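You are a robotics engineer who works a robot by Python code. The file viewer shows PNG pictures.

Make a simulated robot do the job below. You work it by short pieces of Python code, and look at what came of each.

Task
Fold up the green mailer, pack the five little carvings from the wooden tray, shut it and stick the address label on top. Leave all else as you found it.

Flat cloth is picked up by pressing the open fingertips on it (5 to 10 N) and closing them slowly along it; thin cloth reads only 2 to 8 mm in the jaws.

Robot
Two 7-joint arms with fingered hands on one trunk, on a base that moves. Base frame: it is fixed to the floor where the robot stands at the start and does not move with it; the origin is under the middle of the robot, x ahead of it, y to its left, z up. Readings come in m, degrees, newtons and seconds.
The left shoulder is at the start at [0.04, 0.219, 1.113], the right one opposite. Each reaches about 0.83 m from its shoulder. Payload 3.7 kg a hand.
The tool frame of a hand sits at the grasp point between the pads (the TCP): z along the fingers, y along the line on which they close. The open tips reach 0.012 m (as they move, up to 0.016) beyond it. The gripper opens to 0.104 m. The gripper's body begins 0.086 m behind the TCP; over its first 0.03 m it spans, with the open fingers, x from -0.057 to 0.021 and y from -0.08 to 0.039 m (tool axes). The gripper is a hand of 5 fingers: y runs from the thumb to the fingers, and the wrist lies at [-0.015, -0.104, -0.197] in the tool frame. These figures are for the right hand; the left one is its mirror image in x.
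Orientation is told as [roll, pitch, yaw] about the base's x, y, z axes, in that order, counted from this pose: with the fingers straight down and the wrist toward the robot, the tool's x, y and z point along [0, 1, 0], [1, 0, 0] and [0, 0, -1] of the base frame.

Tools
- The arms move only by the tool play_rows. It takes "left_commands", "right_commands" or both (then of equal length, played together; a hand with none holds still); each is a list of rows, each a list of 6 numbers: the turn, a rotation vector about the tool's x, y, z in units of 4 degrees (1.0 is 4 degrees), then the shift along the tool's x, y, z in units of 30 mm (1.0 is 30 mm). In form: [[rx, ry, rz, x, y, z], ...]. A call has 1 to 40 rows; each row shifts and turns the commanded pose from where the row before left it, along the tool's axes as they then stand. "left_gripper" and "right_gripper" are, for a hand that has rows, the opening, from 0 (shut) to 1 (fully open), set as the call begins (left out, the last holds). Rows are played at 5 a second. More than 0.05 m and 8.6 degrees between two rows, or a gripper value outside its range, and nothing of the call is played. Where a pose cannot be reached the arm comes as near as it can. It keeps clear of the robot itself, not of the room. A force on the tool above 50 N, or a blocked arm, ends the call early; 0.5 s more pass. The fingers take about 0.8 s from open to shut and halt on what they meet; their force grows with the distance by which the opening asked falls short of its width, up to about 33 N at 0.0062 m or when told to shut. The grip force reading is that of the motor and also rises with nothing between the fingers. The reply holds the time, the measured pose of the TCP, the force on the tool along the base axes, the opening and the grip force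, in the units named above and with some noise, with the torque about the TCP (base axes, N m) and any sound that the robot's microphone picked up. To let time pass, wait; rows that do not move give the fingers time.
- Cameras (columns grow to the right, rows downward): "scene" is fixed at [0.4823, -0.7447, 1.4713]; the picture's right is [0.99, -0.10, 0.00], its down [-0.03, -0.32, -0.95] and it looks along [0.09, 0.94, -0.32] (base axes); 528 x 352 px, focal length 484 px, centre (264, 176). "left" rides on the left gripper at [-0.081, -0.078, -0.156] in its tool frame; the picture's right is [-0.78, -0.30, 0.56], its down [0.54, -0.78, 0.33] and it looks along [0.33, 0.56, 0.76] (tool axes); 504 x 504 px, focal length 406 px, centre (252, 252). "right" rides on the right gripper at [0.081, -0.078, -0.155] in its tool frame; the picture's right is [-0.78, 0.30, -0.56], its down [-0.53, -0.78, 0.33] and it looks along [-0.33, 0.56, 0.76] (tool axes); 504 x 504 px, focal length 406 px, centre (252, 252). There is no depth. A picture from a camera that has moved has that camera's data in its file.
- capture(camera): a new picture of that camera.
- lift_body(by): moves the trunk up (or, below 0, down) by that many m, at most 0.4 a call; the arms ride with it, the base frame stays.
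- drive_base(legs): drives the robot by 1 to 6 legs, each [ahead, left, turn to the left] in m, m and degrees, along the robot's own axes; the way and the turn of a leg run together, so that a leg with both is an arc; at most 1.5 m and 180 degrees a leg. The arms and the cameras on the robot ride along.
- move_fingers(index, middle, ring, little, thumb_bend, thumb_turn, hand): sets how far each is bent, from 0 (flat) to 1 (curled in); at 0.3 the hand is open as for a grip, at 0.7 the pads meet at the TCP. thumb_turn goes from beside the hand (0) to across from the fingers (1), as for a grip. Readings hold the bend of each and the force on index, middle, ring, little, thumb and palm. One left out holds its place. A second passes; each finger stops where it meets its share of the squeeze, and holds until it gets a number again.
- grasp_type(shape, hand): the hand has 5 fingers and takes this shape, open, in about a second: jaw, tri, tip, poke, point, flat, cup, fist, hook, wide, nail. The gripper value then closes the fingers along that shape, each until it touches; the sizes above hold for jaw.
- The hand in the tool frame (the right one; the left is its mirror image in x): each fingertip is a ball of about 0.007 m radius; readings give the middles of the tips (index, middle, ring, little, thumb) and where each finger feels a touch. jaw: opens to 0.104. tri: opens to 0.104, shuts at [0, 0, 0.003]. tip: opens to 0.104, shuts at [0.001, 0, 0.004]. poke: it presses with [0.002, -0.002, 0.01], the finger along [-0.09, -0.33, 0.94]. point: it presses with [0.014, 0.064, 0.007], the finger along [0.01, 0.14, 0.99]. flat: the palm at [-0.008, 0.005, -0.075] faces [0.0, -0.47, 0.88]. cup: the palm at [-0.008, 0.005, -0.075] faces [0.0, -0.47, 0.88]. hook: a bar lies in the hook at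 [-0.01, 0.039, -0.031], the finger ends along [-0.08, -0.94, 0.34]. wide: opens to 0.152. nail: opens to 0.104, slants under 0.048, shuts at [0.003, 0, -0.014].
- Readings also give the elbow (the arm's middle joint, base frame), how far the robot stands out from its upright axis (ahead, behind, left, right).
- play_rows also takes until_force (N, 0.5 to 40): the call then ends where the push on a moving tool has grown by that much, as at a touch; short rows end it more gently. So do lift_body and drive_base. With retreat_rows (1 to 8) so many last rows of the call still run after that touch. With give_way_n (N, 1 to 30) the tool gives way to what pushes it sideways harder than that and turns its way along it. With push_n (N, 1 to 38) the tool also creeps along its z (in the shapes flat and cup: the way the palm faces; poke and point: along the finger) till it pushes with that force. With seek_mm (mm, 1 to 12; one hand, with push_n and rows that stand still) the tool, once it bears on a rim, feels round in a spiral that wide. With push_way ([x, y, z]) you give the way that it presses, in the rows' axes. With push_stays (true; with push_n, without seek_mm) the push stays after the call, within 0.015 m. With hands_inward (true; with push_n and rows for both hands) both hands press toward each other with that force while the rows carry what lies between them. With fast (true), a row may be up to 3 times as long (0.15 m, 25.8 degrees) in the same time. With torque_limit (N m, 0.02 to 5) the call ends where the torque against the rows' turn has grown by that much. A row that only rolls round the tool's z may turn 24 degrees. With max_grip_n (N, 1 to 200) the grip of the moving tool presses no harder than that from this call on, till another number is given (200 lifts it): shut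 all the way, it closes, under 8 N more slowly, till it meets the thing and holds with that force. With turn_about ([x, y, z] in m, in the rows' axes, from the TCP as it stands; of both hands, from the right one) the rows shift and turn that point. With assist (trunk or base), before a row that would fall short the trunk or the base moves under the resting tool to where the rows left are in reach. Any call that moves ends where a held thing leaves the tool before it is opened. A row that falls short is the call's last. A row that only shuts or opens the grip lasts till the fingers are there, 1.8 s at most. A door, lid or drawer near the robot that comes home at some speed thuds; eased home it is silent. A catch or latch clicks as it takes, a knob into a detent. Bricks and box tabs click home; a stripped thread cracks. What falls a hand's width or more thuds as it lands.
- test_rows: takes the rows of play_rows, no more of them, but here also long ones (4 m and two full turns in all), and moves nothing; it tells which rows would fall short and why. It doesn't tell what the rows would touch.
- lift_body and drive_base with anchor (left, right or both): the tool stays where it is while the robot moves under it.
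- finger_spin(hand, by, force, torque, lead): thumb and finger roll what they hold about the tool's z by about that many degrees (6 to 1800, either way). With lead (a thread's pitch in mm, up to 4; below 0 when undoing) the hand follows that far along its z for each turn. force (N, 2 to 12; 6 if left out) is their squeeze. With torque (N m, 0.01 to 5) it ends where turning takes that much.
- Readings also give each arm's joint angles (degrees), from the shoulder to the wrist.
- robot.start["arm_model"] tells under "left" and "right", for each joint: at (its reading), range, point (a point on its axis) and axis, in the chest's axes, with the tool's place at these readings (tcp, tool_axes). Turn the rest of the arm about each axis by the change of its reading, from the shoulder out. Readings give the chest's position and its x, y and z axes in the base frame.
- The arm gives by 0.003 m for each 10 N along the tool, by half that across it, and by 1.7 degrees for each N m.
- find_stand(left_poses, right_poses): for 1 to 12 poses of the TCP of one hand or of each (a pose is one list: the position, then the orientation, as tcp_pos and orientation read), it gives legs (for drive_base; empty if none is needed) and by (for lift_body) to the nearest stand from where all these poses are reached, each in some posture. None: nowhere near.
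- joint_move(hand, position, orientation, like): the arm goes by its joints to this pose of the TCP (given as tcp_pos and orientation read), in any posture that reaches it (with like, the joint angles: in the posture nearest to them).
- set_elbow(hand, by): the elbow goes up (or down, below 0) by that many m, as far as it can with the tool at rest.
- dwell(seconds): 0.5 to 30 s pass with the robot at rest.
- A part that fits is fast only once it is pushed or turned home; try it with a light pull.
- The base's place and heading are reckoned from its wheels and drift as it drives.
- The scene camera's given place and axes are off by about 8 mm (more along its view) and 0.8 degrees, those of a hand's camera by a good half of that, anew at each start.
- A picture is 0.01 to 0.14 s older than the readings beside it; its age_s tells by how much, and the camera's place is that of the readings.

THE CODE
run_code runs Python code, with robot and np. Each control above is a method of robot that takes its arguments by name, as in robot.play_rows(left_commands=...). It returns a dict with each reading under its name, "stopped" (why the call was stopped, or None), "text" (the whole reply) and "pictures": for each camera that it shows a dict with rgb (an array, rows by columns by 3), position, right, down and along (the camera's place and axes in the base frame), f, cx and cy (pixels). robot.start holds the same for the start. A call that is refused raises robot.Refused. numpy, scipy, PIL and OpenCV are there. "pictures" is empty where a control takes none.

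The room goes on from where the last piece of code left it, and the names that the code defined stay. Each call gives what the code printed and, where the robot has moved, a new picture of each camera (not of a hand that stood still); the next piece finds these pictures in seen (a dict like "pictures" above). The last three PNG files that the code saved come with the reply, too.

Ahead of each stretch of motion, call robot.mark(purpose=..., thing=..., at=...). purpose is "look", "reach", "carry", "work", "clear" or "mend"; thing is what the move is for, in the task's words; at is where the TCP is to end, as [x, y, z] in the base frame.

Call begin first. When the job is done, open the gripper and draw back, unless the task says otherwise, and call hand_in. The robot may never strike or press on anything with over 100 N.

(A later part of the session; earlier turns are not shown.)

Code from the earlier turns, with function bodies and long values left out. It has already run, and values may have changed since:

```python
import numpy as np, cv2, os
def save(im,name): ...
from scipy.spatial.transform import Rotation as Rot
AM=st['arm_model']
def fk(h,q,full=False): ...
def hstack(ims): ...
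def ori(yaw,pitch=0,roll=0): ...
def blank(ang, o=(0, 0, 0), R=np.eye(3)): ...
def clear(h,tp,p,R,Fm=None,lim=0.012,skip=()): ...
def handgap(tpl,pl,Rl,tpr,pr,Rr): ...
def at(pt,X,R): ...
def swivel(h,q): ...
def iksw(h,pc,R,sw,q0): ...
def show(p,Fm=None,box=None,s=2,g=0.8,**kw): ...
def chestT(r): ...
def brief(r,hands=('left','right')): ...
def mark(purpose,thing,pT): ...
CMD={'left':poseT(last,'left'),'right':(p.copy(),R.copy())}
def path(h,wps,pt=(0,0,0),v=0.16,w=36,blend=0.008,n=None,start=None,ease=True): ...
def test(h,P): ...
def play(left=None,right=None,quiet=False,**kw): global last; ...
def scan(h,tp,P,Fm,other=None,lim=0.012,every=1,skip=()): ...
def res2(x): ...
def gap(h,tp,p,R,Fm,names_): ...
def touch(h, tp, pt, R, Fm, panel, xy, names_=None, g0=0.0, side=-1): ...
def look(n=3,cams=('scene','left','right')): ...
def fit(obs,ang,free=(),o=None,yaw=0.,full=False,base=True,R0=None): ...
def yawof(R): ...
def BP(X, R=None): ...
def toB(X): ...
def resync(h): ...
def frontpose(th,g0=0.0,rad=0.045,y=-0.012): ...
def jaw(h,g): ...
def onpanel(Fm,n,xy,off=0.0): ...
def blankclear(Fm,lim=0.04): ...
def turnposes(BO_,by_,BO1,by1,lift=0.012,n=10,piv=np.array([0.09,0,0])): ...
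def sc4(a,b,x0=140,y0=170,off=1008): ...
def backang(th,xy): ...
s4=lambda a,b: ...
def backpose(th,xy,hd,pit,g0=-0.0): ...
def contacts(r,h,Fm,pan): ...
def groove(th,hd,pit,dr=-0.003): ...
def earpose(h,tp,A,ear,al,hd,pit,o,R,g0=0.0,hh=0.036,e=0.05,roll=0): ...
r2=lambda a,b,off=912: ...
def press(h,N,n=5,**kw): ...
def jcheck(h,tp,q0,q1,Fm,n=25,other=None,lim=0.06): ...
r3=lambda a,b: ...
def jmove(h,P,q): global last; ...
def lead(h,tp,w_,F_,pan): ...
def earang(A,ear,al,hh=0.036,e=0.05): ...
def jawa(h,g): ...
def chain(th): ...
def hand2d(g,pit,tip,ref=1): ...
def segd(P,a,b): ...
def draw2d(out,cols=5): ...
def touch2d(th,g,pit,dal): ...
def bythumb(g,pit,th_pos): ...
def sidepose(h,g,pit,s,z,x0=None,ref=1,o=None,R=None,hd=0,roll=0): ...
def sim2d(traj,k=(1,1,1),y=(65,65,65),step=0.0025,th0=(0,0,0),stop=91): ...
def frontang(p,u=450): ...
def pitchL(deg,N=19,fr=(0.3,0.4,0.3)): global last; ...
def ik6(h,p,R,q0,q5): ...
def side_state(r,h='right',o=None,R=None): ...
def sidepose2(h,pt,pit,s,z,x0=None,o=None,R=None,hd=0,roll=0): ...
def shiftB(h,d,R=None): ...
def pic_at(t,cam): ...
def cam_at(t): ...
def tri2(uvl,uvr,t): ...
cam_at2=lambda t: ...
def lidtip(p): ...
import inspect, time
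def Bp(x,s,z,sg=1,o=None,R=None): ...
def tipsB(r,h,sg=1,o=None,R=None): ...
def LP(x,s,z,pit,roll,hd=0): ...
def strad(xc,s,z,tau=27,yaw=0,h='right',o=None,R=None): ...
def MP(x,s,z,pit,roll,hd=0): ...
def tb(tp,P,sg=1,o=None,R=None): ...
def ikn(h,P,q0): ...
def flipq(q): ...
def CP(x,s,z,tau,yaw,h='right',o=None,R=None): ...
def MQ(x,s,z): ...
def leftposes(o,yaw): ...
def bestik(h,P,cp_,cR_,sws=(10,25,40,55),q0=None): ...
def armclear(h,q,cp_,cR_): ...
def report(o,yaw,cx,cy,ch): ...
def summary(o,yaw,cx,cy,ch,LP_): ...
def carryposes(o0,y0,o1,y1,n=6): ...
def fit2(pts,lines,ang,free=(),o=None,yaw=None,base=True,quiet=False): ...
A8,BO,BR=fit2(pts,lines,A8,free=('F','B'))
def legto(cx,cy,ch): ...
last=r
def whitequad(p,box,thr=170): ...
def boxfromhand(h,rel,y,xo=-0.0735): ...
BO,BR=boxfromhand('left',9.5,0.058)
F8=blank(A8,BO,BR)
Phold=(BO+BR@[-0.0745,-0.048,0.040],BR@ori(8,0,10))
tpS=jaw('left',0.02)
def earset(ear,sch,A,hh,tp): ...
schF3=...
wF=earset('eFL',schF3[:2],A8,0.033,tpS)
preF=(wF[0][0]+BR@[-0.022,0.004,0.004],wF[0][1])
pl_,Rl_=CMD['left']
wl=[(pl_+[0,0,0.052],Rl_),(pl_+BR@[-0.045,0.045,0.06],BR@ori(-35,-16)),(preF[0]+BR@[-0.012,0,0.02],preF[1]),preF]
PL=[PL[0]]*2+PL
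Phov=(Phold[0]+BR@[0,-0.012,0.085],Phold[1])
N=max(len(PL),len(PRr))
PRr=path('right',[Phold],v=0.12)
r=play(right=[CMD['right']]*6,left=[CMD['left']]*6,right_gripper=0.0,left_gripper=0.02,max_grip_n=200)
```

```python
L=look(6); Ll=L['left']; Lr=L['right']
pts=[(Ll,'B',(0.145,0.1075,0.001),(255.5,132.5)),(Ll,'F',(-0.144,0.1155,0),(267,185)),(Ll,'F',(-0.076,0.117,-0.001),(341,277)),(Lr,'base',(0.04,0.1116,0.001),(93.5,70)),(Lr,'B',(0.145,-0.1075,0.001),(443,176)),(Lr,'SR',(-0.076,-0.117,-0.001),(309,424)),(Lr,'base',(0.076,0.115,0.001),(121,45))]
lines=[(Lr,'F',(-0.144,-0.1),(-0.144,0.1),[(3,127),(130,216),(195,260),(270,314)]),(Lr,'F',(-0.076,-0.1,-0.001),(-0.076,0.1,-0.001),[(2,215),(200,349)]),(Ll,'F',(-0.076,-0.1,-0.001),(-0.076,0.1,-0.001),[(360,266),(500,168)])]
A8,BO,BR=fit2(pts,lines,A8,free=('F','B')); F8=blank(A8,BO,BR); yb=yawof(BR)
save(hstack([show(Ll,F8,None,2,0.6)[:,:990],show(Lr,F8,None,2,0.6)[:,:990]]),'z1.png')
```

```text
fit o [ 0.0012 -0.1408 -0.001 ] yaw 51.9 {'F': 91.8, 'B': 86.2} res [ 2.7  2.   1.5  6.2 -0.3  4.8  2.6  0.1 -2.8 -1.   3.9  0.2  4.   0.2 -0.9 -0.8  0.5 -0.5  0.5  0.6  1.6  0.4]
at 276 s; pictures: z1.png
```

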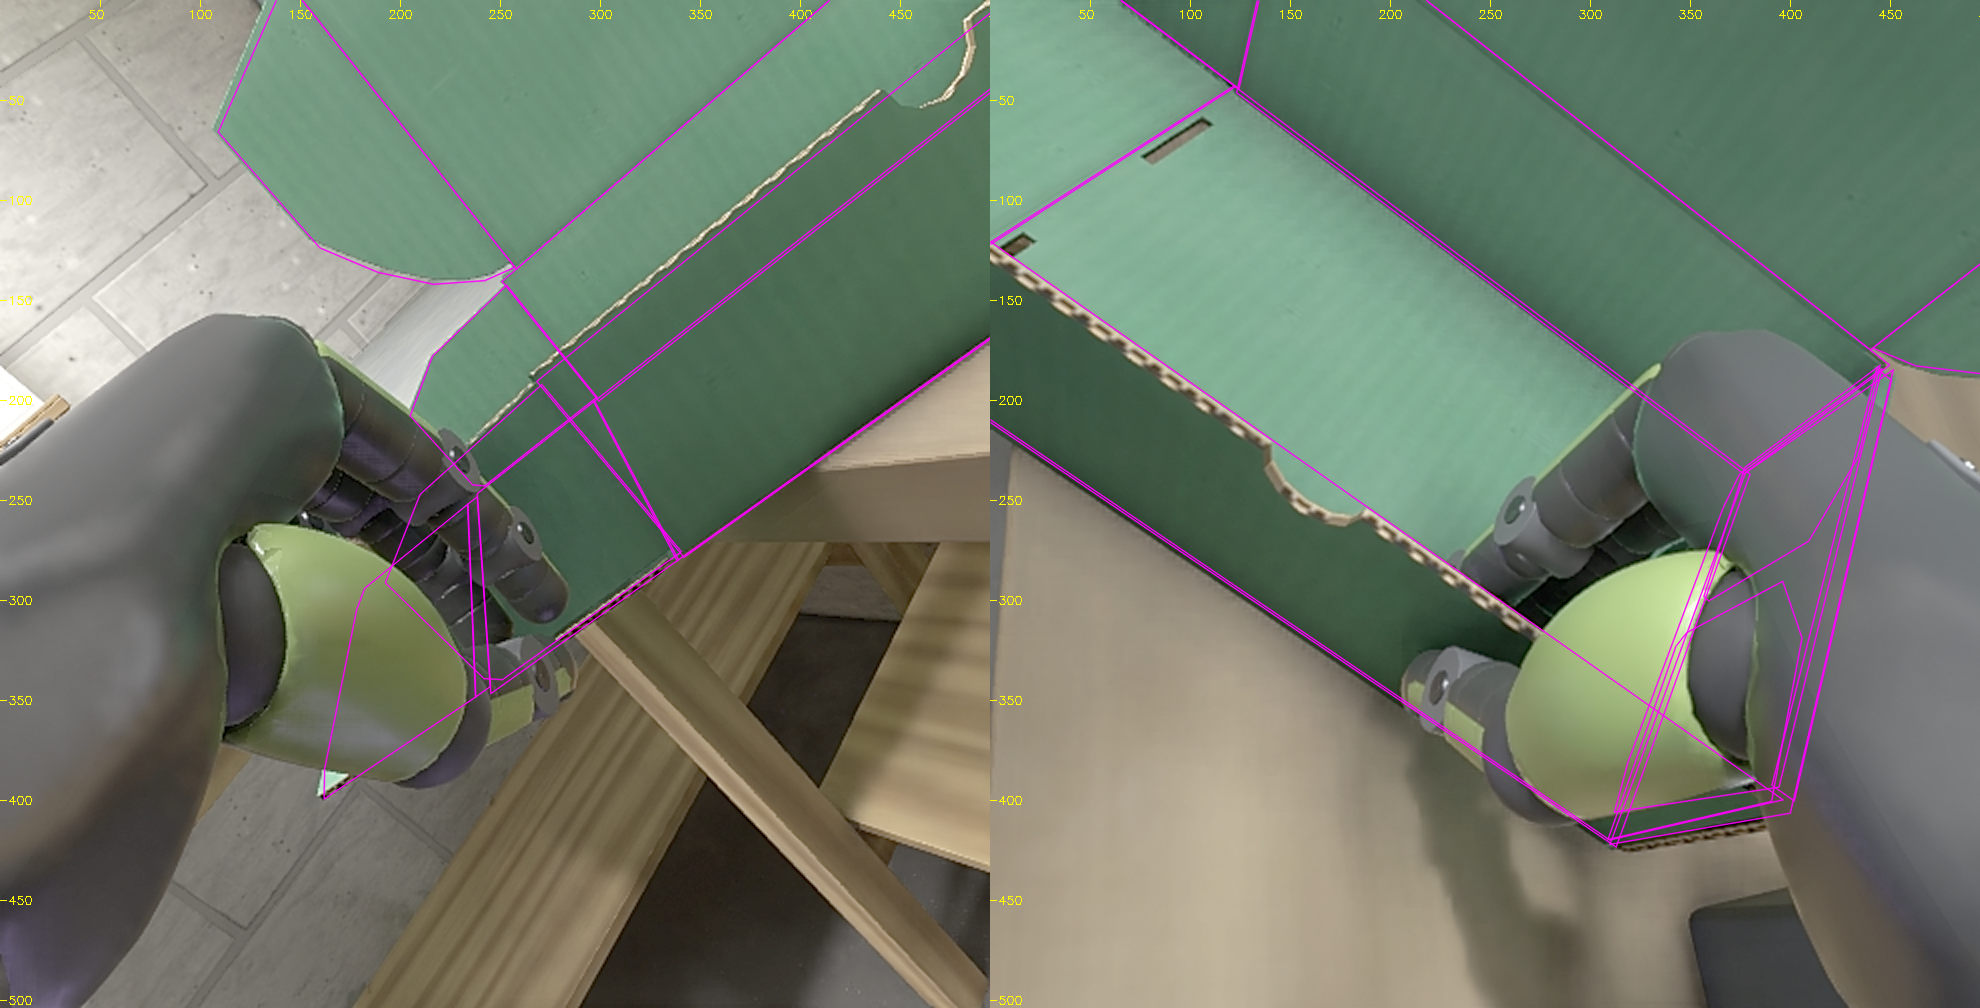

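```python
A8['F']=91; cp,cR=chestT(last)
wF=[earpose('left',tpS,A8,'eFL',al,yb-hd,pit,BO,BR,0,0.033,e)[0] for al,hd,pit,e in schF3]
schB3=[(20,114,-36,0.044),(50,108,-36,0.04),(75,98,-34,0.044),(100,86,-30,0.048),(120,78,-28,0.048),(137,72,-26,0.046)]
A9=dict(A8,eFL=80)
wB=[earpose('left',tpS,A9,'eBL',al,yb-hd,pit,BO,BR,0,0.031,e)[0] for al,hd,pit,e in schB3]
def EP(x,s,z,hd,pit,tp=tpS): return at(tp[1],Bp(x,s,z,-1),BR@ori(-hd,pit))
PF=path('left',wF+[wF[-1]],pt=tpS[1],v=0.10,w=40,blend=0.004)
trans=[EP(-0.012,-0.025,0.038,108,-30),EP(0.02,-0.085,0.038,110,-33),EP(0.085,-0.095,0.035,114,-36),EP(0.112,-0.075,0.032,116,-36),EP(0.106,-0.048,0.031,116,-36)]
PB=path('left',trans+wB,pt=tpS[1],v=0.13,w=40,blend=0.005,start=wF[-1])
print(len(PF),len(PB)); print(test('left',PF+PB[1:]))
for i,P in enumerate(PB): print(i,tb(tpS,P,-1)[1],clear('left',tpS,*P,blank(A9,BO,BR),0.01))
print([tb(tpS,P,-1)[1] for P in PF])
```

```text
11 29
every row is in reach
0 [-28, 17, 36] F:thumb 6 eFL:thumb -9
1 [-27, 14, 36] eFL:thumb -9
2 [-26, 10, 36] eFL:thumb -8
3 [-23, 3, 37] eFL:thumb -5
4 [-21, -3, 37] eFL:ring -4
5 [-18, -10, 37] eFL:middle -8
6 [-15, -16, 38] eFL:middle -4
7 [-13, -23, 38] eFL:middle 2
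8 [-2, -43, 38] 
9 [10, -66, 38] 
10 [25, -85, 38] 
11 [51, -90, 37] eBL:little 8
12 [76, -94, 35] 
13 [99, -85, 33] 
14 [110, -64, 32] eBL:index 6
15 [105, -48, 31] eBL:index 0
16 [102, -48, 31] eBL:index -4
17 [100, -48, 31] eBL:index -7
18 [97, -49, 30] eBL:index -8
19 [94, -49, 30] eBL:thumb -8
20 [92, -49, 30] eBL:thumb -8
21 [89, -49, 30] eBL:thumb -4
22 [69, -45, 30] eBL:ring -5
23 [50, -37, 31] eBL:little 1
24 [37, -27, 32] 
25 [29, -14, 34] eFL:thumb 0
26 [29, 5, 36] eFL:thumb -2
27 [34, 18, 36] 
28 [38, 24, 36] 
[[-110, -44, 36], [-104, -42, 35], [-92, -39, 33], [-73, -39, 32], [-58, -38, 32], [-46, -33, 31], [-35, -26, 32], [-27, -16, 32], [-25, -1, 34], [-26, 11, 35], [-28, 17, 36]]
at 276 s; pictures: scene
```

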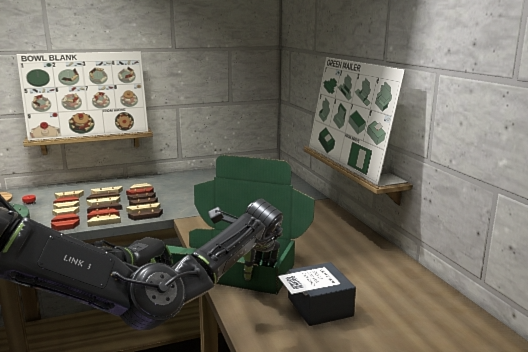

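```python
def earset(ear,sch,A,hh,tp):
    out=[]
    for al,hd,pit,e in sch:
        P,F_=earpose('left',tp,A,ear,al,-hd,pit,BO,BR,0,hh,e); b=bestik('left',P,cp,cR,sws=(20,40,55))
        print(ear,al,tb(tp,P,-1)[1],None if b is None else (round(b[0]),b[1],np.round(b[2]).astype(int).tolist(),armclear('left',b[2],cp,cR)[:2]),clear('left',tp,*P,F_,0.012,skip=(ear,)),gap('left',tp,*P,F_,[ear])[1],handgap(tp,*P,jaw('right',0),*CMD['right']))
        out.append(P)
    return out
schF3=[(0,18,-30,0.044),(25,36,-28,0.044),(50,57,-26,0.044),(75,79,-24,0.045),(100,96,-22,0.047),(120,104,-20,0.047),(135,108,-20,0.046)]
wF=earset('eFL',schF3,A8,0.033,tpS)
schB3=[(0,112,-30,0.046),(25,110,-30,0.042),(50,106,-28,0.04),(75,97,-24,0.044),(100,86,-20,0.048),(120,78,-18,0.048),(137,72,-16,0.046)]
wB=earset('eBL',schB3,A9,0.031,tpS)
```

```text
eFL 0 [-92, -42, 32] (23, 20, [19, 2, -58, 104, -47, -92, 67], ('bench', 226))  ring (147, 'cam', 'cam')
eFL 25 [-71, -44, 32] (30, 20, [13, 10, -48, 114, -33, -72, 51], ('bench', 188))  ring (170, 'index', 'index')
eFL 50 [-52, -38, 32] (29, 20, [10, 13, -32, 115, -1, -55, 20], ('bench', 172))  ring (166, 'index', 'index')
eFL 75 [-36, -25, 31] (39, 40, [23, 27, -36, 105, 38, -46, -2], ('bench', 115))  middle (158, 'index', 'index')
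eFL 100 [-27, -6, 32] (52, 55, [40, 32, -49, 92, 73, -42, -27], ('parts', 113))  middle (140, 'middle', 'index')
eFL 120 [-28, 10, 34] (52, 55, [45, 29, -51, 83, 83, -48, -40], ('parts', 129))  index (122, 'middle', 'index')
eFL 135 [-32, 20, 36] (49, 55, [48, 26, -52, 79, 88, -50, -46], ('parts', 138))  index (111, 'ring', 'index')
eBL 0 [106, -44, 28] (33, 20, [52, 15, -12, 35, 86, -81, -90], ('parts', 71))  index (231, 'index', 'index')
eBL 25 [80, -46, 30] (48, 55, [50, 29, -44, 53, 116, -63, -83], ('parts', 85)) DL:middle 9 index (219, 'middle', 'index')
eBL 50 [57, -38, 30] (55, 55, [45, 32, -44, 66, 109, -54, -72], ('parts', 112)) DL:palm -1 index (200, 'middle', 'index')
eBL 75 [39, -25, 31] (56, 55, [42, 33, -45, 79, 90, -45, -48], ('parts', 116)) DL:little -2 middle (177, 'index', 'index')
eBL 100 [29, -7, 34] (54, 55, [43, 31, -49, 87, 65, -41, -17], ('parts', 119)) eFL:index 10 ring (151, 'index', 'index')
eBL 120 [29, 9, 36] (52, 55, [45, 29, -52, 88, 49, -43, 2], ('parts', 127)) eFL:thumb 7 ring (133, 'index', 'index')
eBL 137 [33, 19, 37] (49, 55, [47, 26, -54, 87, 40, -47, 14], ('parts', 136)) eFL:thumb 10 little (122, 'index', 'index')
at 276 s; pictures: none, as the robot has not moved
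```

```python
schF3[-1]=(133,108,-20,0.046)
wF=[earpose('left',tpS,A8,'eFL',al,-hd,pit,BO,BR,0,0.033,e)[0] for al,hd,pit,e in schF3]
schB3=[(20,104,-38,0.046),(50,99,-38,0.043),(75,92,-35,0.045),(100,83,-27,0.049),(120,75,-21,0.05),(134,68,-17,0.05)]
wB=earset('eBL',schB3,A9,0.031,tpS)
PF=path('left',wF,pt=tpS[1],v=0.10,w=42,blend=0.004)
trans=[EP(-0.016,-0.025,0.038,106,-26),EP(0.02,-0.088,0.038,106,-34),EP(0.085,-0.097,0.035,106,-38),EP(0.114,-0.075,0.032,106,-38),EP(0.108,-0.05,0.031,106,-38)]
PB=path('left',trans+wB,pt=tpS[1],v=0.13,w=40,blend=0.005,start=wF[-1])
print(len(PF),len(PB)); print(test('left',PF+PB[1:]))
for i,P in enumerate(PB): print(i,tb(tpS,P,-1)[1],clear('left',tpS,*P,blank(A9,BO,BR),0.01))
print([tb(tpS,P,-1)[1] for P in PF])
```

```text
eBL 20 [83, -49, 30] (49, 40, [39, 26, -26, 57, 110, -63, -84], ('parts', 60))  index (225, 'index', 'index')
eBL 50 [54, -39, 30] (50, 40, [32, 27, -26, 71, 104, -52, -75], ('parts', 92)) DL:ring 11 index (201, 'index', 'index')
eBL 75 [37, -22, 31] (57, 55, [35, 34, -43, 81, 101, -32, -59], ('parts', 103)) DL:little 5 index (177, 'index', 'index')
eBL 100 [28, -4, 34] (55, 55, [38, 33, -48, 89, 62, -32, -16], ('parts', 110)) eFL:index 11 middle (151, 'index', 'index')
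eBL 120 [28, 11, 36] (52, 55, [43, 29, -52, 90, 42, -40, 9], ('parts', 123)) eFL:thumb 4 ring (131, 'index', 'index')
eBL 134 [31, 22, 37] (49, 55, [46, 26, -55, 89, 33, -47, 22], ('parts', 136)) eFL:thumb 8 little (119, 'index', 'index')
16 20
every row is in reach
0 [-31, 19, 35] eFL:thumb -9
1 [-29, 11, 36] eFL:thumb -6
2 [-23, -5, 37] eFL:index -7
3 [-14, -28, 38] eFL:ring 5
4 [-2, -49, 38] 
5 [10, -70, 38] 
6 [25, -88, 38] 
7 [50, -92, 37] 
8 [74, -95, 36] 
9 [96, -88, 34] 
10 [112, -71, 32] eBL:index 10
11 [103, -50, 31] eBL:index -2
12 [78, -47, 30] eBL:middle -8
13 [55, -39, 30] eBL:ring -1
14 [38, -23, 31] eBL:little 2 DL:little 6
15 [32, -11, 33] eBL:little 9 DL:little 9
16 [28, 1, 35] 
17 [28, 12, 36] eFL:thumb 4
18 [30, 18, 37] eFL:thumb 5
19 [31, 22, 37] eFL:thumb 8
[[-110, -44, 36], [-106, -44, 35], [-97, -43, 33], [-86, -43, 32], [-77, -44, 32], [-69, -44, 32], [-62, -41, 32], [-54, -39, 32], [-48, -35, 32], [-43, -31, 31], [-37, -26, 31], [-33, -19, 32], [-29, -10, 32], [-27, 2, 33], [-29, 13, 35], [-31, 19, 35]]
at 276 s; pictures: scene
```

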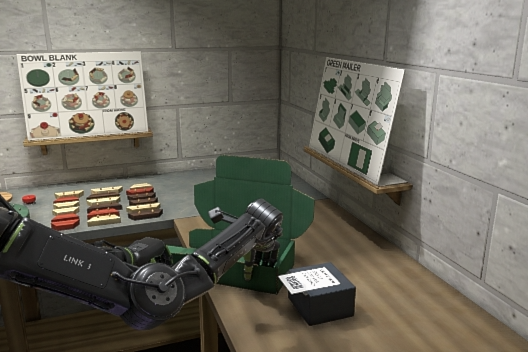

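```python
pr_,Rr_=CMD['right']; PRr=path('right',[(pr_-[0,0,0.005],Rr_)],n=2)
mark('work','green mailer: front left ear',PF[-1][0])
r=play(left=PF,right=PRr); print(tipsB(r,'left',-1)[:3])
```

```text
t 279.1 stopped: None
  left T [-0.1115 -0.1039  0.0372] [  0.1 -20.  -56.2] F [-1.6  2.1 -0.2] w 0.0028 gf 0.1 ff [1.7, 0.0, 0.0, 0.1, 0.0, 0.0] q [101, 18, -146, 80, 53, 25, 47] elb [-0.38  0.12  0.4 ]
  right T [-0.0067 -0.2243  0.0365] [10.4 -0.3 60.7] F [0.2 0.  4.6] w 0.0 gf 33.2 ff [20.9, 7.9, 3.3, 0.0, 32.6, 0.0] q [54, 21, -37, 61, 67, -71, -25] elb [-0.26 -0.49  0.19]
  > left_touch: [[-0.0126, 0.026, -0.0201], -, -, -, -]
  > right_touch: [[0.0072, -0.0001, 0.0037], [-0.0098, -0.0025, 0.0031], [-0.0267, -0.0056, 0.0002], -, [-0.0007, -0.0043, 0.0025]]
  > left joints allow a turn about the tool's z of: [90.0, -20.0]
  > right joints allow a turn about the tool's z of: [130.0, -30.0]
  off plan left [-1.9 -0.4  0.8] 0.1
  off plan right [0.4 1.2 2.5] 0.6
[[-48.1   9.9  36.3]
 [-33.3  17.7  36.6]
 [-16.2  21.6  39.3]]
at 279 s; pictures: scene, left
```

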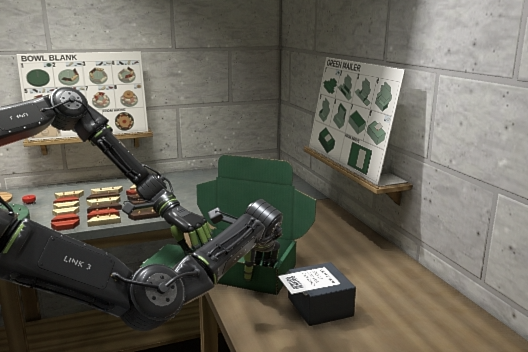

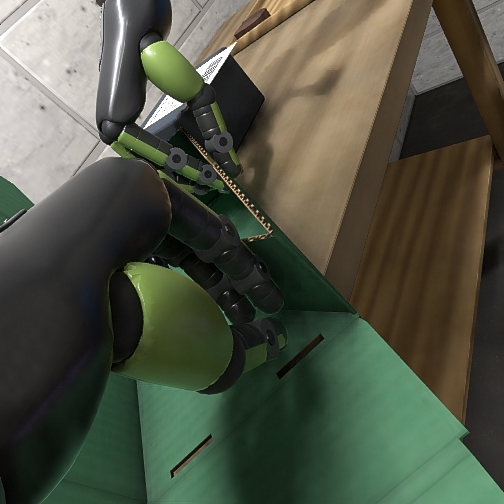

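```python
def jac(h,q):
    X,T_,pts,axs=fk(h,q,True); return X,T_,np.vstack([np.cross(axs,X-pts).T,axs.T])
def simrows(h,P,q0,cp_,cR_,Wt=np.ones(7),k=0.0,sub=4):
    q=np.array(q0,float); rg=np.array(AM[h]['range']); out=[q.copy()]; Wi=np.diag(1/Wt)
    for (p0,R0_),(p1,R1_) in zip(P[:-1],P[1:]):
        for s in np.arange(1,sub+1)/sub:
            pt=cR_.T@(p0+(p1-p0)*s-cp_); Rt=cR_.T@R0_@Rot.from_rotvec(Rot.from_matrix(R0_.T@R1_).as_rotvec()*s).as_matrix()
            for it in range(2):
                X,T_,J=jac(h,q); e=np.r_[pt-X,Rot.from_matrix(Rt@T_.T).as_rotvec()]
                Jp=Wi@J.T@np.linalg.inv(J@Wi@J.T+1e-6*np.eye(6)); dq=np.degrees(Jp@e)
                if k and it==0: dq+=k*(np.eye(7)-Jp@J)@((rg.mean(1)-q)/(np.ptp(rg,axis=1)/200)**2)
                q=np.clip(q+dq,rg[:,0]+1,rg[:,1]-1)
        out.append(q.copy())
    return np.array(out)
q00=np.array([30,-1,-71,96,-44,-111,80.])
for Wt,k in [(np.ones(7),0),(np.ones(7),0.01),(np.ones(7),0.03),(np.array([1,1,1,1,2,2,2.]),0),(np.array([1,1,1,1,4,4,4.]),0)]:
    Q=simrows('left',PF,q00,cp,cR,Wt,k); print(Wt,k,np.round(Q[8]),np.round(Q[-1]))
print(last['left_joint angles'])
```

```text
[1. 1. 1. 1. 1. 1. 1.] 0 [ 41.  37. -70. 114.  -1. -52.  61.] [ 100.   18. -146.   79.   53.   26.   47.]
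[1. 1. 1. 1. 1. 1. 1.] 0.01 [ 37.  36. -65. 114.   0. -52.  57.] [ 101.   18. -146.   79.   54.   26.   46.]
[1. 1. 1. 1. 1. 1. 1.] 0.03 [ 32.  34. -59. 114.   1. -52.  51.] [ 62.  32. -77.  79. 107. -36. -49.]
[1. 1. 1. 1. 2. 2. 2.] 0 [ 45.  38. -75. 114.  -1. -52.  66.] [  96.   23. -136.   79.   32.   21.   60.]
[1. 1. 1. 1. 4. 4. 4.] 0 [ 49.  39. -80. 114.  -2. -52.  70.] [  93.   26. -131.   79.   20.   19.   69.]
[101.1, 18.0, -145.9, 79.9, 52.8, 25.0, 46.8]
at 279 s; pictures: none, as the robot has not moved
```

```python
def margins(h,Q):
    rg=np.array(AM[h]['range']); return np.minimum(Q-rg[:,0],rg[:,1]-Q).min(1)
def simrep(h,P,q0,every=3,arm=True):
    Q=simrows(h,P,q0,cp,cR); m=margins(h,Q)
    for i in list(range(0,len(P),every))+[len(P)-1]:
        X,T_=fk(h,Q[i]); e=np.linalg.norm(cp+cR@X-P[i][0])
        print('  ',i,np.round(Q[i]).astype(int).tolist(),'m',round(m[i]),'err',round(e*1000),armclear(h,Q[i],cp,cR) if arm else '')
    return Q
qn=np.array(last['left_joint angles'])
Q=simrep('left',PB,qn)
gR=0.44; XL=-0.008; tpRoll=jawa('left',gR)
def SP(pit,s,z,hd=0,x0=None,g=None): return sidepose('left',gR if g is None else g,pit,s,z,XL if x0 is None else x0,1,BO,BR,hd)
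out_=[EP(0.015,-0.03,0.04,70,-20),SP(-36,-0.10,0.04,16),SP(-48,-0.165,0.02,16),SP(-56,-0.172,-0.028,14)]
roll=[SP(-63,-0.148,-0.05,10),SP(-64,-0.108,-0.048,4),SP(-64,-0.106,-0.012),SP(-64,-0.101,0.016),SP(-64,-0.089,0.045),SP(-64,-0.070,0.068),SP(-64,-0.045,0.094),SP(-64,-0.015,0.110),SP(-61,0.012,0.112),SP(-52,0.031,0.104),SP(-38,0.0403,0.092),SP(-28,0.0435,0.075),SP(-16,0.0385,0.057)]
ptR=np.array([0,tpRoll[1,1],tpRoll[1,2]])
PO=path('left',out_,pt=ptR,start=PB[-1],v=0.15); PRo=path('left',roll,pt=ptR,start=PO[-1],v=0.11,w=30,blend=0.004)
print(len(PO),len(PRo)); Q2=simrep('left',PO,Q[-1]); Q3=simrep('left',PRo,Q2[-1])
```

```text
0 [101, 18, -146, 80, 53, 25, 47] m 1 err 5 ('table', 152, array([-0.38,  0.12,  0.4 ]))
   3 [98, 30, -142, 85, 53, 28, 37] m 5 err 0 ('table', 153, array([-0.42,  0.18,  0.38]))
   6 [94, 39, -144, 80, 49, 44, 35] m 3 err 0 ('parts', 91, array([-0.45,  0.21,  0.36]))
   9 [86, 34, -145, 55, 47, 60, 46] m 2 err 0 ('parts', 40, array([-0.43,  0.19,  0.32]))
   12 [86, 31, -141, 60, 51, 52, 42] m 6 err 0 ('parts', 65, array([-0.42,  0.18,  0.32]))
   15 [79, 40, -113, 87, 84, 7, -2] m 34 err 0 ('table', 147, array([-0.46,  0.21,  0.3 ]))
   18 [105, 14, -146, 90, 163, 23, -33] m 1 err 29 ('table', 174, array([-0.37,  0.1 ,  0.42]))
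   19 [107, 12, -146, 90, 163, 24, -33] m 1 err 51 ('table', 181, array([-0.37,  0.09,  0.43]))
12 24
   0 [107, 12, -146, 90, 163, 24, -33] m 1 err 51 ('table', 181, array([-0.37,  0.09,  0.43]))
   3 [105, 26, -146, 102, 160, 31, -42] m 1 err 6 ('table', 198, array([-0.4 ,  0.16,  0.42]))
   6 [92, 48, -143, 112, 123, 42, -36] m 4 err 0 ('parts', 157, array([-0.49,  0.24,  0.35]))
   9 [74, 52, -144, 99, 93, 65, -19] m 3 err 0 ('bench', 67, array([-0.53,  0.24,  0.29]))
   11 [65, 47, -142, 87, 89, 74, -14] m 5 err 0 ('bench', 47, array([-0.52,  0.23,  0.25]))
   0 [65, 47, -142, 87, 89, 74, -14] m 5 err 0 ('bench', 47, array([-0.52,  0.23,  0.25]))
   3 [57, 36, -139, 67, 86, 82, -3] m 8 err 0 ('bench', 47, array([-0.49,  0.18,  0.2 ]))
   6 [65, 35, -142, 68, 81, 80, 3] m 5 err 0 ('bench', 45, array([-0.47,  0.19,  0.23]))
   9 [76, 39, -142, 82, 82, 73, 0] m 5 err 0 ('bench', 65, array([-0.46,  0.21,  0.28]))
   12 [82, 38, -140, 87, 86, 66, -1] m 7 err 0 ('bench', 106, array([-0.45,  0.2 ,  0.31]))
   15 [87, 32, -138, 86, 93, 54, -1] m 9 err 0 ('table', 134, array([-0.42,  0.18,  0.33]))
   18 [97, 29, -141, 90, 101, 34, -1] m 6 err 0 ('table', 157, array([-0.41,  0.17,  0.38]))
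   21 [104, 22, -143, 88, 102, 15, 7] m 4 err 0 ('table', 176, array([-0.39,  0.14,  0.41]))
   23 [105, 20, -144, 87, 92, 9, 19] m 3 err 0 ('table', 182, array([-0.39,  0.13,  0.42]))
at 279 s; pictures: none, as the robot has not moved
```

```python
Pret=EP(0.0,-0.075,0.075,104,-28)
Pr1=path('left',[EP(-0.016,-0.025,0.042,106,-23),Pret],pt=tpS[1],v=0.14); Qa=simrows('left',Pr1,qn,cp,cR); print(np.round(Qa[-1]))
for Ppre in (EP(0.118,-0.085,0.06,104,-36),EP(0.118,-0.085,0.06,100,-32)):
  for sw in (25,40):
    q1,c_,mg=iksw('left',cR.T@(Ppre[0]-cp),cR.T@Ppre[1],sw,np.array([39,26,-26,57,110,-63,-84.]))
    print(sw,np.round(q1),jcheck('left',tpS,Qa[-1],q1,blank(A9,BO,BR),lim=0.1),armclear('left',q1,cp,cR))
    print('    ',[tb(tpS,(cp+cR@fk('left',Qa[-1]+(q1-Qa[-1])*s)[0],cR@fk('left',Qa[-1]+(q1-Qa[-1])*s)[1]),-1)[1] for s in np.linspace(0,1,7)])
    PB2=path('left',[EP(0.11,-0.055,0.033,104,-38)]+wB,pt=tpS[1],v=0.12,w=40,blend=0.005,start=Ppre)
    Q=simrows('left',PB2,q1,cp,cR); print('    B end',np.round(Q[-1]),round(margins('left',Q).min()))
    PO=path('left',out_,pt=ptR,start=PB2[-1],v=0.15); Q2=simrows('left',PO,Q[-1],cp,cR); Q3=simrows('left',PRo,Q2[-1],cp,cR)
    print('    out',np.round(Q2[-1]),round(margins('left',Q2).min()),'roll',np.round(Q3[12]),np.round(Q3[-1]),round(margins('left',Q3).min()),min(armclear('left',q,cp,cR)[1] for q in np.vstack([Q,Q2,Q3])))
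```

```text
[ 105.   39. -146.   93.   51.   29.   37.]
25 [ 41.  23.  -9.  55.  94. -76. -80.] (-17.0, 'T:palm', np.float64(0.54)) ('parts', 69, array([-0.48,  0.13,  0.15]))
     [[0, -74, 76], [39, 16, 111], [79, 60, 142], [115, 60, 149], [135, 29, 128], [134, -20, 94], [118, -85, 60]]
    B end [ 30.   5. -21.  89.  24. -61.  -9.] 28
    out [ -11.   15.    7.   87.  122.  -49. -109.] 28 roll [ 10.  15.  -7.  86. 117. -48. -93.] [ 42.  23. -41.  87.  59. -56. -19.] 34 50
40 [ 43.  29. -23.  55. 108. -69. -82.] (-17.0, 'DL:palm', np.float64(0.33)) ('parts', 69, array([-0.49,  0.15,  0.16]))
     [[0, -74, 76], [48, 1, 99], [91, 34, 115], [123, 32, 111], [134, 7, 92], [129, -32, 71], [118, -85, 60]]
    B end [ 36.  16. -36.  89.  29. -55.   6.] 39
    out [ 10.  54. -57.  87.  39.  40.   6.] 32 roll [ 36.  46. -66.  87.  28.  34.  26.] [  99.   26. -132.   87.   45.    0.   58.] 15 41
25 [ 38.  23.  -8.  63.  88. -73. -72.] (-17.0, 'T:palm', np.float64(0.54)) ('parts', 87, array([-0.49,  0.13,  0.14]))
     [[0, -74, 76], [24, 16, 107], [54, 64, 139], [87, 70, 151], [114, 41, 136], [124, -13, 101], [118, -85, 60]]
    B end [ 29.   3. -19.  89.  23. -62. -11.] 26
    out [ -11.   14.    8.   87.  120.  -50. -108.] 26 roll [ 10.  14.  -5.  86. 114. -49. -92.] [ 41.  21. -37.  87.  57. -58. -21.] 33 50
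40 [ 40.  30. -22.  63. 101. -65. -73.] (-18.0, 'DL:palm', np.float64(0.71)) ('parts', 87, array([-0.5 ,  0.16,  0.16]))
     [[0, -74, 76], [33, 1, 97], [68, 38, 114], [98, 41, 115], [116, 16, 99], [121, -27, 78], [118, -85, 60]]
    B end [ 34.  14. -33.  89.  28. -56.   3.] 37
    out [ 13.  55. -62.  87.  43.  41.   3.] 32 roll [ 38.  47. -69.  87.  32.  34.  23.] [  99.   26. -132.   87.   49.    0.   53.] 15 41
at 279 s; pictures: none, as the robot has not moved
```

```python
import itertools
t0=time.time(); res=[]
for hd3,p3,hd4,p4,p5 in itertools.product((92,100),(-35,-28),(76,88,98),(-20,-8),(-10,2)):
    sch=[(20,104,-38,0.046),(50,100,-38,0.043),(75,hd3,p3,0.045),(100,(hd3+hd4)/2,p4,0.049),(120,hd4,(p4+p5)/2,0.05),(134,hd4-4,p5,0.05)]
    w_=[earpose('left',tpS,A9,'eBL',al,-hd,pit,BO,BR,0,0.031,e)[0] for al,hd,pit,e in sch]
    P_=path('left',trans+w_,pt=tpS[1],v=0.13,w=40,blend=0.005)
    Q=simrows('left',P_,qn,cp,cR,sub=2); X,T_=fk('left',Q[-1]); err=np.linalg.norm(cp+cR@X-P_[-1][0])
    gd=min(gap('left',tpS,*P,blank(A9,BO,BR),['DL','lid'])[0] for P in P_)
    print(hd3,p3,hd4,p4,p5,np.round(Q[-1]).astype(int).tolist(),'err',round(err*1000),'DL',round(gd*1000),'maxdq',round(np.abs(np.diff(Q,axis=0)).max()),'sw',round(swivel('left',Q[-1])))
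print(time.time()-t0)
```

```text
92 -35 76 -20 -10 [72, 31, -89, 86, 50, -38, 34] err 0 DL 6 maxdq 22 sw 86
92 -35 76 -20 2 [74, 25, -86, 79, 63, -51, 24] err 0 DL 6 maxdq 28 sw 84
92 -35 76 -8 -10 [86, 29, -110, 86, 50, -28, 50] err 0 DL 6 maxdq 16 sw 105
92 -35 76 -8 2 [99, 18, -128, 79, 84, -26, 35] err 0 DL 6 maxdq 15 sw 124
92 -35 88 -20 -10 [102, 20, -140, 82, 77, -1, 36] err 0 DL 6 maxdq 15 sw 134
92 -35 88 -20 2 [117, 2, -146, 82, 42, 13, 96] err 162 DL 6 maxdq 21 sw 149
92 -35 88 -8 -10 [103, 19, -141, 82, 63, -1, 51] err 0 DL 6 maxdq 15 sw 135
92 -35 88 -8 2 [116, 2, -146, 82, 40, 13, 98] err 156 DL 6 maxdq 21 sw 149
92 -35 98 -20 -10 [106, 14, -146, 78, 50, 15, 65] err 48 DL 6 maxdq 14 sw 142
92 -35 98 -20 2 [112, 5, -146, 76, 23, 19, 102] err 113 DL 6 maxdq 19 sw 146
92 -35 98 -8 -10 [105, 16, -146, 78, 43, 14, 70] err 25 DL 6 maxdq 18 sw 142
92 -35 98 -8 2 [112, 5, -146, 76, 23, 19, 102] err 113 DL 6 maxdq 20 sw 146
92 -28 76 -20 -10 [69, 31, -84, 86, 49, -40, 32] err 0 DL 3 maxdq 36 sw 82
92 -28 76 -20 2 [80, 25, -96, 79, 67, -46, 27] err 0 DL 3 maxdq 27 sw 92
92 -28 76 -8 -10 [87, 28, -113, 86, 50, -27, 52] err 0 DL 4 maxdq 16 sw 107
92 -28 76 -8 2 [102, 16, -133, 79, 88, -23, 36] err 0 DL 3 maxdq 15 sw 129
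92 -28 88 -20 -10 [102, 20, -140, 82, 75, -1, 39] err 0 DL 3 maxdq 14 sw 135
92 -28 88 -20 2 [117, 2, -146, 82, 42, 13, 95] err 163 DL 3 maxdq 21 sw 149
92 -28 88 -8 -10 [103, 19, -141, 82, 63, -1, 52] err 0 DL 3 maxdq 14 sw 135
92 -28 88 -8 2 [116, 2, -146, 82, 40, 13, 98] err 157 DL 3 maxdq 20 sw 149
92 -28 98 -20 -10 [106, 14, -146, 78, 49, 15, 65] err 47 DL 3 maxdq 15 sw 142
92 -28 98 -20 2 [112, 5, -146, 76, 23, 19, 101] err 114 DL 3 maxdq 19 sw 147
92 -28 98 -8 -10 [105, 16, -146, 78, 42, 14, 70] err 25 DL 3 maxdq 17 sw 142
92 -28 98 -8 2 [112, 5, -146, 76, 23, 19, 101] err 114 DL 3 maxdq 20 sw 147
100 -35 76 -20 -10 [75, 31, -93, 86, 50, -36, 37] err 0 DL 3 maxdq 27 sw 90
100 -35 76 -20 2 [86, 24, -106, 79, 72, -40, 30] err 0 DL 3 maxdq 20 sw 102
100 -35 76 -8 -10 [91, 27, -118, 86, 48, -24, 58] err 0 DL 3 maxdq 19 sw 112
100 -35 76 -8 2 [120, -2, -146, 87, 66, 7, 87] err 190 DL 3 maxdq 18 sw 152
100 -35 88 -20 -10 [103, 19, -140, 82, 70, -1, 44] err 0 DL 2 maxdq 13 sw 135
100 -35 88 -20 2 [116, 2, -146, 82, 41, 13, 96] err 160 DL 3 maxdq 19 sw 149
100 -35 88 -8 -10 [103, 19, -141, 82, 54, 0, 60] err 0 DL 3 maxdq 12 sw 136
100 -35 88 -8 2 [115, 3, -146, 81, 36, 12, 101] err 147 DL 3 maxdq 15 sw 148
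100 -35 98 -20 -10 [106, 15, -146, 78, 48, 15, 66] err 44 DL 3 maxdq 12 sw 142
100 -35 98 -20 2 [112, 5, -146, 76, 23, 19, 102] err 112 DL 3 maxdq 18 sw 146
100 -35 98 -8 -10 [104, 16, -146, 78, 39, 13, 73] err 14 DL 3 maxdq 14 sw 142
100 -35 98 -8 2 [111, 6, -146, 76, 20, 19, 104] err 104 DL 3 maxdq 17 sw 146
100 -28 76 -20 -10 [76, 31, -96, 86, 51, -35, 39] err 0 DL 2 maxdq 25 sw 92
100 -28 76 -20 2 [88, 24, -109, 79, 74, -38, 31] err 0 DL 2 maxdq 20 sw 105
100 -28 76 -8 -10 [92, 26, -119, 86, 48, -23, 60] err 0 DL 1 maxdq 18 sw 114
100 -28 76 -8 2 [120, -2, -146, 87, 65, 7, 87] err 190 DL 1 maxdq 18 sw 152
100 -28 88 -20 -10 [103, 19, -140, 82, 69, -1, 45] err 0 DL 1 maxdq 12 sw 135
100 -28 88 -20 2 [116, 2, -146, 82, 42, 13, 96] err 161 DL 2 maxdq 19 sw 149
100 -28 88 -8 -10 [103, 19, -141, 82, 53, 0, 62] err 0 DL 1 maxdq 13 sw 136
100 -28 88 -8 2 [115, 3, -146, 81, 36, 12, 101] err 147 DL 1 maxdq 15 sw 148
100 -28 98 -20 -10 [106, 15, -146, 78, 48, 15, 66] err 43 DL 1 maxdq 13 sw 142
100 -28 98 -20 2 [112, 6, -146, 76, 22, 19, 102] err 111 DL 1 maxdq 17 sw 146
100 -28 98 -8 -10 [104, 16, -146, 78, 38, 13, 73] err 13 DL 0 maxdq 14 sw 142
100 -28 98 -8 2 [111, 6, -146, 76, 20, 19, 104] err 105 DL 1 maxdq 17 sw 146
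9.766590118408203
at 279 s; pictures: none, as the robot has not moved
```

```python
sch=[(20,104,-38,0.046),(50,100,-38,0.043),(75,92,-35,0.045),(100,84,-18,0.049),(120,76,-14,0.05),(134,72,-10,0.05)]
wB=earset('eBL',sch,A9,0.031,tpS)
PB=path('left',trans+wB,pt=tpS[1],v=0.13,w=36,blend=0.005); Q=simrows('left',PB,qn,cp,cR); print(np.round(Q[-1]),test('left',PB))
if Q[-1][5]<-25:
    mark('work','green mailer: back left ear',PB[-1][0])
    r=play(left=PB); brief(r,('right',)); print(tipsB(r,'left',-1)[:4])
```

```text
eBL 20 [83, -49, 30] (49, 40, [39, 26, -26, 57, 110, -63, -84], ('parts', 60))  index (224, 'index', 'index')
eBL 50 [54, -38, 30] (49, 40, [32, 26, -26, 70, 104, -53, -76], ('parts', 90)) DL:ring 10 index (201, 'index', 'index')
eBL 75 [37, -22, 31] (57, 55, [35, 34, -43, 81, 101, -32, -59], ('parts', 103)) DL:little 5 index (176, 'index', 'index')
eBL 100 [27, -8, 34] (54, 55, [43, 31, -49, 88, 60, -44, -11], ('parts', 120)) eFL:index 8 middle (149, 'index', 'index')
eBL 120 [26, 8, 36] (51, 55, [47, 28, -53, 88, 46, -49, 7], ('parts', 133)) eFL:thumb 4 ring (129, 'index', 'index')
eBL 134 [27, 18, 38] (48, 55, [50, 25, -55, 86, 43, -54, 14], ('parts', 147)) eFL:thumb 7 little (117, 'index', 'index')
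[ 72.  31. -89.  86.  50. -38.  34.] every row is in reach
t 283.8 stopped: None
  left T [-0.0756 -0.0644  0.0403] [  0.  -10.1 -19.7] F [-0.9  0.5  1.6] w 0.0019 gf 0.1 ff [0.0, 0.0, 1.1, 0.0, 0.0, 0.1] q [85, 29, -109, 86, 49, -29, 51] elb [-0.41  0.17  0.33]
  > left_touch: [-, -, [0.033, 0.0331, -0.0189], -, -]
  > right_touch: [[0.0066, -0.0001, 0.0045], [-0.0108, -0.0032, 0.0043], [-0.0269, -0.0063, 0.0], -, [-0.0001, -0.0049, 0.0022]]
  > left joints allow a turn about the tool's z of: [10.0, -140.0]
  off plan left [-3.2  1.5  0.2] 0.4
t 283.8 stopped: None
  right T [-0.0069 -0.2239  0.0363] [10.4 -0.3 60.7] F [-0.1 -1.   5.3] w 0.0 gf 33.2 ff [21.4, 8.2, 3.3, 0.1, 32.6, 0.0] q [54, 21, -37, 61, 67, -70, -25] elb [-0.26 -0.49  0.2 ]
  > left_touch: [-, -, [0.033, 0.0331, -0.0189], -, -]
  > right_touch: [[0.0066, -0.0001, 0.0045], [-0.0108, -0.0032, 0.0043], [-0.0269, -0.0063, 0.0], -, [-0.0001, -0.0049, 0.0022]]
  > left joints allow a turn about the tool's z of: [10.0, -140.0]
[[ 9.5 19.6 37.8]
 [25.8 14.2 37.2]
 [41.2  8.6 42.6]
 [56.   3.3 53.7]]
at 284 s; pictures: scene, left
```

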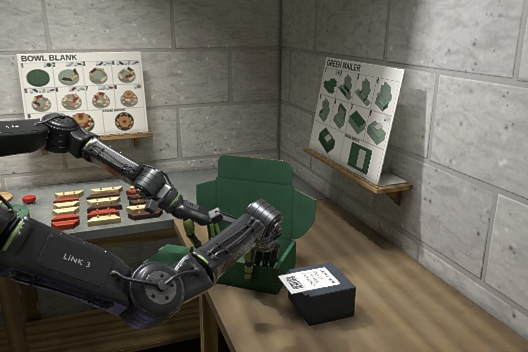

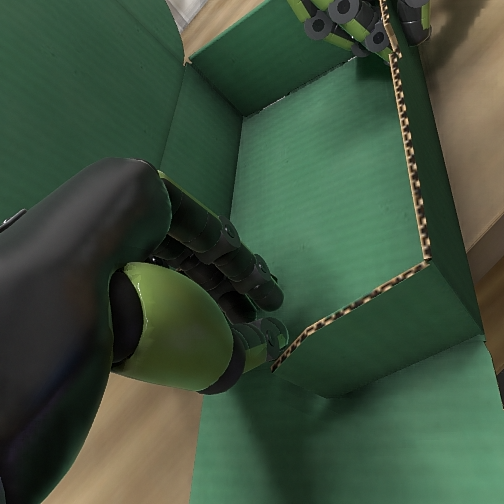

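```python
qn=np.array(last['left_joint angles']); Pc=CMD['left']
def outpath(dh):
    return [EP(0.012,-0.032,0.042,74,-16),SP(-32,-0.10,0.042,dh+4),SP(-46,-0.165,0.022,dh),SP(-55,-0.170,-0.026,dh)]
for sw in (12,22,32):
    q1,c_,mg=iksw('left',cR.T@(Pc[0]-cp),cR.T@Pc[1],sw,np.array([36,16,-36,89,29,-55,6.]))
    print('sw',sw,np.round(q1),armclear('left',q1,cp,cR))
    for dh in (14,6):
        roll[0]=SP(-63,-0.148,-0.05,dh*0.7); roll[1]=SP(-64,-0.108,-0.048,dh*0.3)
        PO=path('left',outpath(dh),pt=ptR,v=0.15); PRo=path('left',roll,pt=ptR,start=PO[-1],v=0.11,w=30,blend=0.004)
        Q2=simrows('left',PO,q1,cp,cR,sub=3); Q3=simrows('left',PRo,Q2[-1],cp,cR,sub=3); QQ=np.vstack([Q2,Q3])
        print('   dh',dh,'out',np.round(Q2[-1]),'end',np.round(Q3[-1]),'m',round(margins('left',QQ).min()),'q6max',round(QQ[:,5].max()),'arm',min((armclear('left',q,cp,cR)[1],armclear('left',q,cp,cR)[0]) for q in QQ),'elbow',np.round(min(armclear('left',q,cp,cR)[2][1] for q in QQ),2))
A9=dict(A8,eFL=80,eBL=80); F9=blank(A9,BO,BR)
dh=10; roll[0]=SP(-63,-0.148,-0.05,dh*0.7); roll[1]=SP(-64,-0.108,-0.048,dh*0.3)
PO=path('left',outpath(dh),pt=ptR,v=0.15); PRo=path('left',roll,pt=ptR,start=PO[-1],v=0.11,w=30,blend=0.004)
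for i,P in enumerate(PO+PRo[1:]): print(i,tb(tpRoll,P,-1)[1],tb(tpRoll,P,-1)[4],clear('left',tpRoll,*P,F9,0.015),handgap(tpRoll,*P,jaw('right',0),*CMD['right'])[0])
```

```text
sw 12 [ 33.   2. -18.  86.  25. -71. -15.] ('table', 178, array([-0.47,  0.01,  0.1 ]))
   dh 14 out [ -11.   12.   10.   89.  114.  -51. -104.] end [ 38.  17. -31.  87.  54. -62. -24.] m 25 q6max -36 arm (50, 'bench') elbow 0.01
   dh 6 out [  -5.   13.   13.   83.  111.  -63. -102.] end [ 36.  13. -25.  87.  50. -66. -28.] m 25 q6max -46 arm (29, 'bench') elbow 0.01
sw 22 [ 36.   8. -26.  86.  29. -68.  -8.] ('table', 178, array([-0.47,  0.04,  0.11]))
   dh 14 out [ -11.   18.    4.   89.  123.  -45. -108.] end [ 45.  25. -46.  87.  61. -52. -17.] m 30 q6max -20 arm (50, 'bench') elbow 0.03
   dh 6 out [  -6.   18.    6.   83.  119.  -57. -105.] end [ 40.  21. -37.  87.  57. -58. -21.] m 31 q6max -37 arm (29, 'bench') elbow 0.03
sw 32 [ 39.  14. -34.  86.  34. -64.  -1.] ('parts', 166, array([-0.46,  0.08,  0.13]))
   dh 14 out [ 18.  56. -69.  89.  50.  42.  -1.] end [  99.   26. -132.   87.   56.    1.   47.] m 15 q6max 58 arm (40, 'bench') elbow 0.08
   dh 6 out [  -6.   24.   -0.   83.  127.  -52. -109.] end [ 48.  28. -52.  87.  64. -48. -14.] m 32 q6max -22 arm (29, 'bench') elbow 0.05
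0 [34, 39, 38] [5, -15, 28] B:little 9 lid:little 8 eFL:thumb 0 eBL:thumb -3 DL:little 14 111
1 [31, 30, 39] [2, -24, 28] B:little 12 lid:little 12 eFL:thumb 7 eBL:thumb 6 DL:little 14 119
2 [25, 12, 41] [-3, -42, 29] eBL:little -6 134
3 [17, -16, 44] [-9, -69, 28] eFL:index -2 eBL:middle -3 159
4 [12, -44, 43] [-13, -96, 22] IL:thumb 15 187
5 [8, -72, 43] [-17, -123, 17] IL:thumb 9 214
6 [3, -101, 42] [-20, -149, 11] IL:thumb 4 241
7 [3, -128, 34] [-19, -174, -2]  269
8 [3, -156, 25] [-16, -198, -15]  297
9 [3, -169, 3] [-15, -207, -43] IL:index 13 313
10 [3, -171, -16] [-15, -206, -64]  317
11 [3, -172, -26] [-14, -205, -75]  320
12 [3, -167, -31] [-14, -199, -81]  316
13 [3, -157, -42] [-12, -186, -94]  309
14 [3, -138, -49] [-11, -165, -103]  293
15 [3, -115, -48] [-10, -143, -102] IL:middle 5 272
16 [3, -107, -31] [-9, -135, -85] IL:middle -8 261
17 [3, -105, -9] [-8, -133, -63] IL:middle -8 255
18 [3, -102, 12] [-8, -130, -42] IL:middle 5 248
19 [3, -94, 32] [-8, -122, -22] IL:thumb -4 239
20 [3, -84, 51] [-8, -112, -3] IL:thumb -8 228
21 [3, -70, 68] [-8, -98, 14] IL:thumb 6 215
22 [3, -55, 84] [-8, -83, 30]  200
23 [3, -38, 97] [-8, -66, 43]  185
24 [3, -19, 108] [-8, -47, 54]  167
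25 [3, 2, 111] [-8, -28, 58] eFL:thumb 11 147
26 [3, 20, 109] [-8, -14, 58] eFL:thumb 1 eBL:thumb 10 129
27 [3, 31, 104] [-8, -8, 57] eFL:thumb -2 eBL:thumb 10 118
28 [3, 35, 98] [-8, -8, 56] eFL:thumb -2 eBL:thumb 9 113
29 [3, 39, 93] [-8, -9, 56] eFL:thumb -3 eBL:thumb 9 108
30 [3, 42, 85] [-8, -10, 52] eFL:thumb -6 eBL:thumb 9 105
31 [3, 43, 75] [-8, -11, 48] eFL:thumb -7 eBL:thumb 9 103
32 [3, 41, 66] [-8, -16, 45] eFL:thumb -2 eBL:thumb 9 106
33 [3, 39, 60] [-8, -19, 43] eFL:thumb 0 eBL:thumb 10 107
34 [3, 38, 57] [-8, -20, 42] eFL:thumb 2 eBL:thumb 11 107
at 284 s; pictures: none, as the robot has not moved
```

```python
dh=8
wo=[EP(0.012,-0.032,0.044,74,-16),SP(-32,-0.09,0.058,dh+4),SP(-46,-0.160,0.045,dh),SP(-55,-0.170,-0.012,dh)]
mark('reach','green mailer: left side flap',wo[-1][0])
r=robot.set_elbow(hand='left',by=-0.225); last=r; brief(r,('left',)); qn=np.array(r['left_joint angles']); print(swivel('left',qn))
PO=path('left',wo,pt=ptR,v=0.15); Q2=simrows('left',PO,qn,cp,cR,sub=3); print(np.round(Q2[-1]),round(Q2[:,5].max()))
if Q2[:,5].max()<-25 and not r['stopped']:
    r=play(left=PO)
```

```text
t 286.2 stopped: None
  left T [-0.073  -0.0668  0.0411] [  0.   -9.9 -19.9] F [-0.5 -1.1  0.3] w 0.0019 gf 0.0 ff [0.0, 0.0, 0.8, 0.0, 0.0, 0.0] q [34, 4, -22, 86, 26, -70, -11] elb [-0.47  0.03  0.1 ]
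  > left_touch: [-, -, [0.0333, 0.0344, -0.0193], -, -]
  > right_touch: [[0.0073, 0.0002, 0.0045], [-0.01, -0.0029, 0.0035], [-0.0274, -0.0066, 0.0], -, [0.0002, -0.005, 0.0016]]
16.354020716523667
[  -8.   15.   10.   87.  114.  -57. -100.] -42
t 288.7 stopped: None
  left T [-0.251   0.0428 -0.031 ] [  0.4 -55.1 -30.2] F [-0.8  0.1 -0.1] w 0.0019 gf 0.1 ff [0.1, 0.0, 0.1, 0.1, 0.0, 0.0] q [-8, 18, 6, 88, 118, -52, -103] elb [-0.7   0.05  0.06]
  > right_touch: [[0.0065, -0.0007, 0.0041], [-0.0096, -0.0033, 0.0036], [-0.0273, -0.0076, 0.0], -, [0.0001, -0.0052, 0.0019]]
  > left joints allow a turn about the tool's z of: [300.0, -100.0]
  off plan left [-0.8  1.1  1. ] 0.3
at 289 s; pictures: scene, left
```

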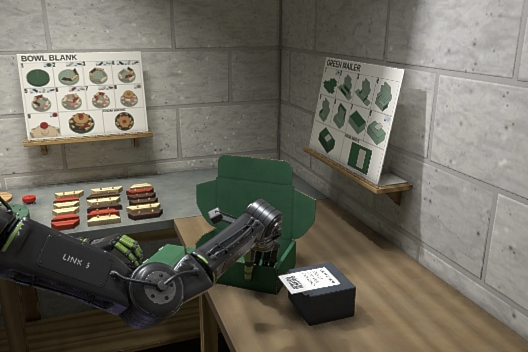

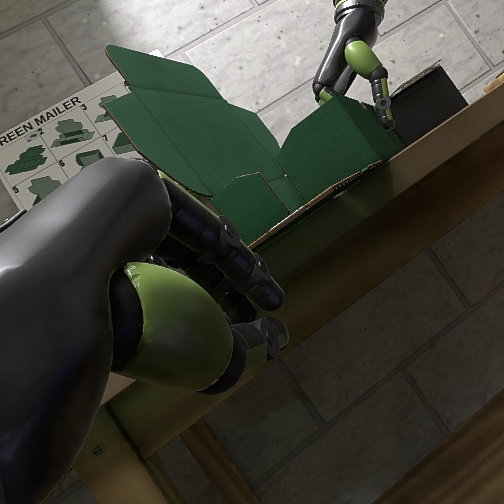

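```python
L=look(6); Ll=L['left']; Lr=L['right']
save(hstack([show(Ll,F9,(180,70,430,270),4,0.6),show(Lr,F9,(0,0,250,250),4,0.6)]),'z1.png')
```

```text
at 289 s; pictures: z1.png
```

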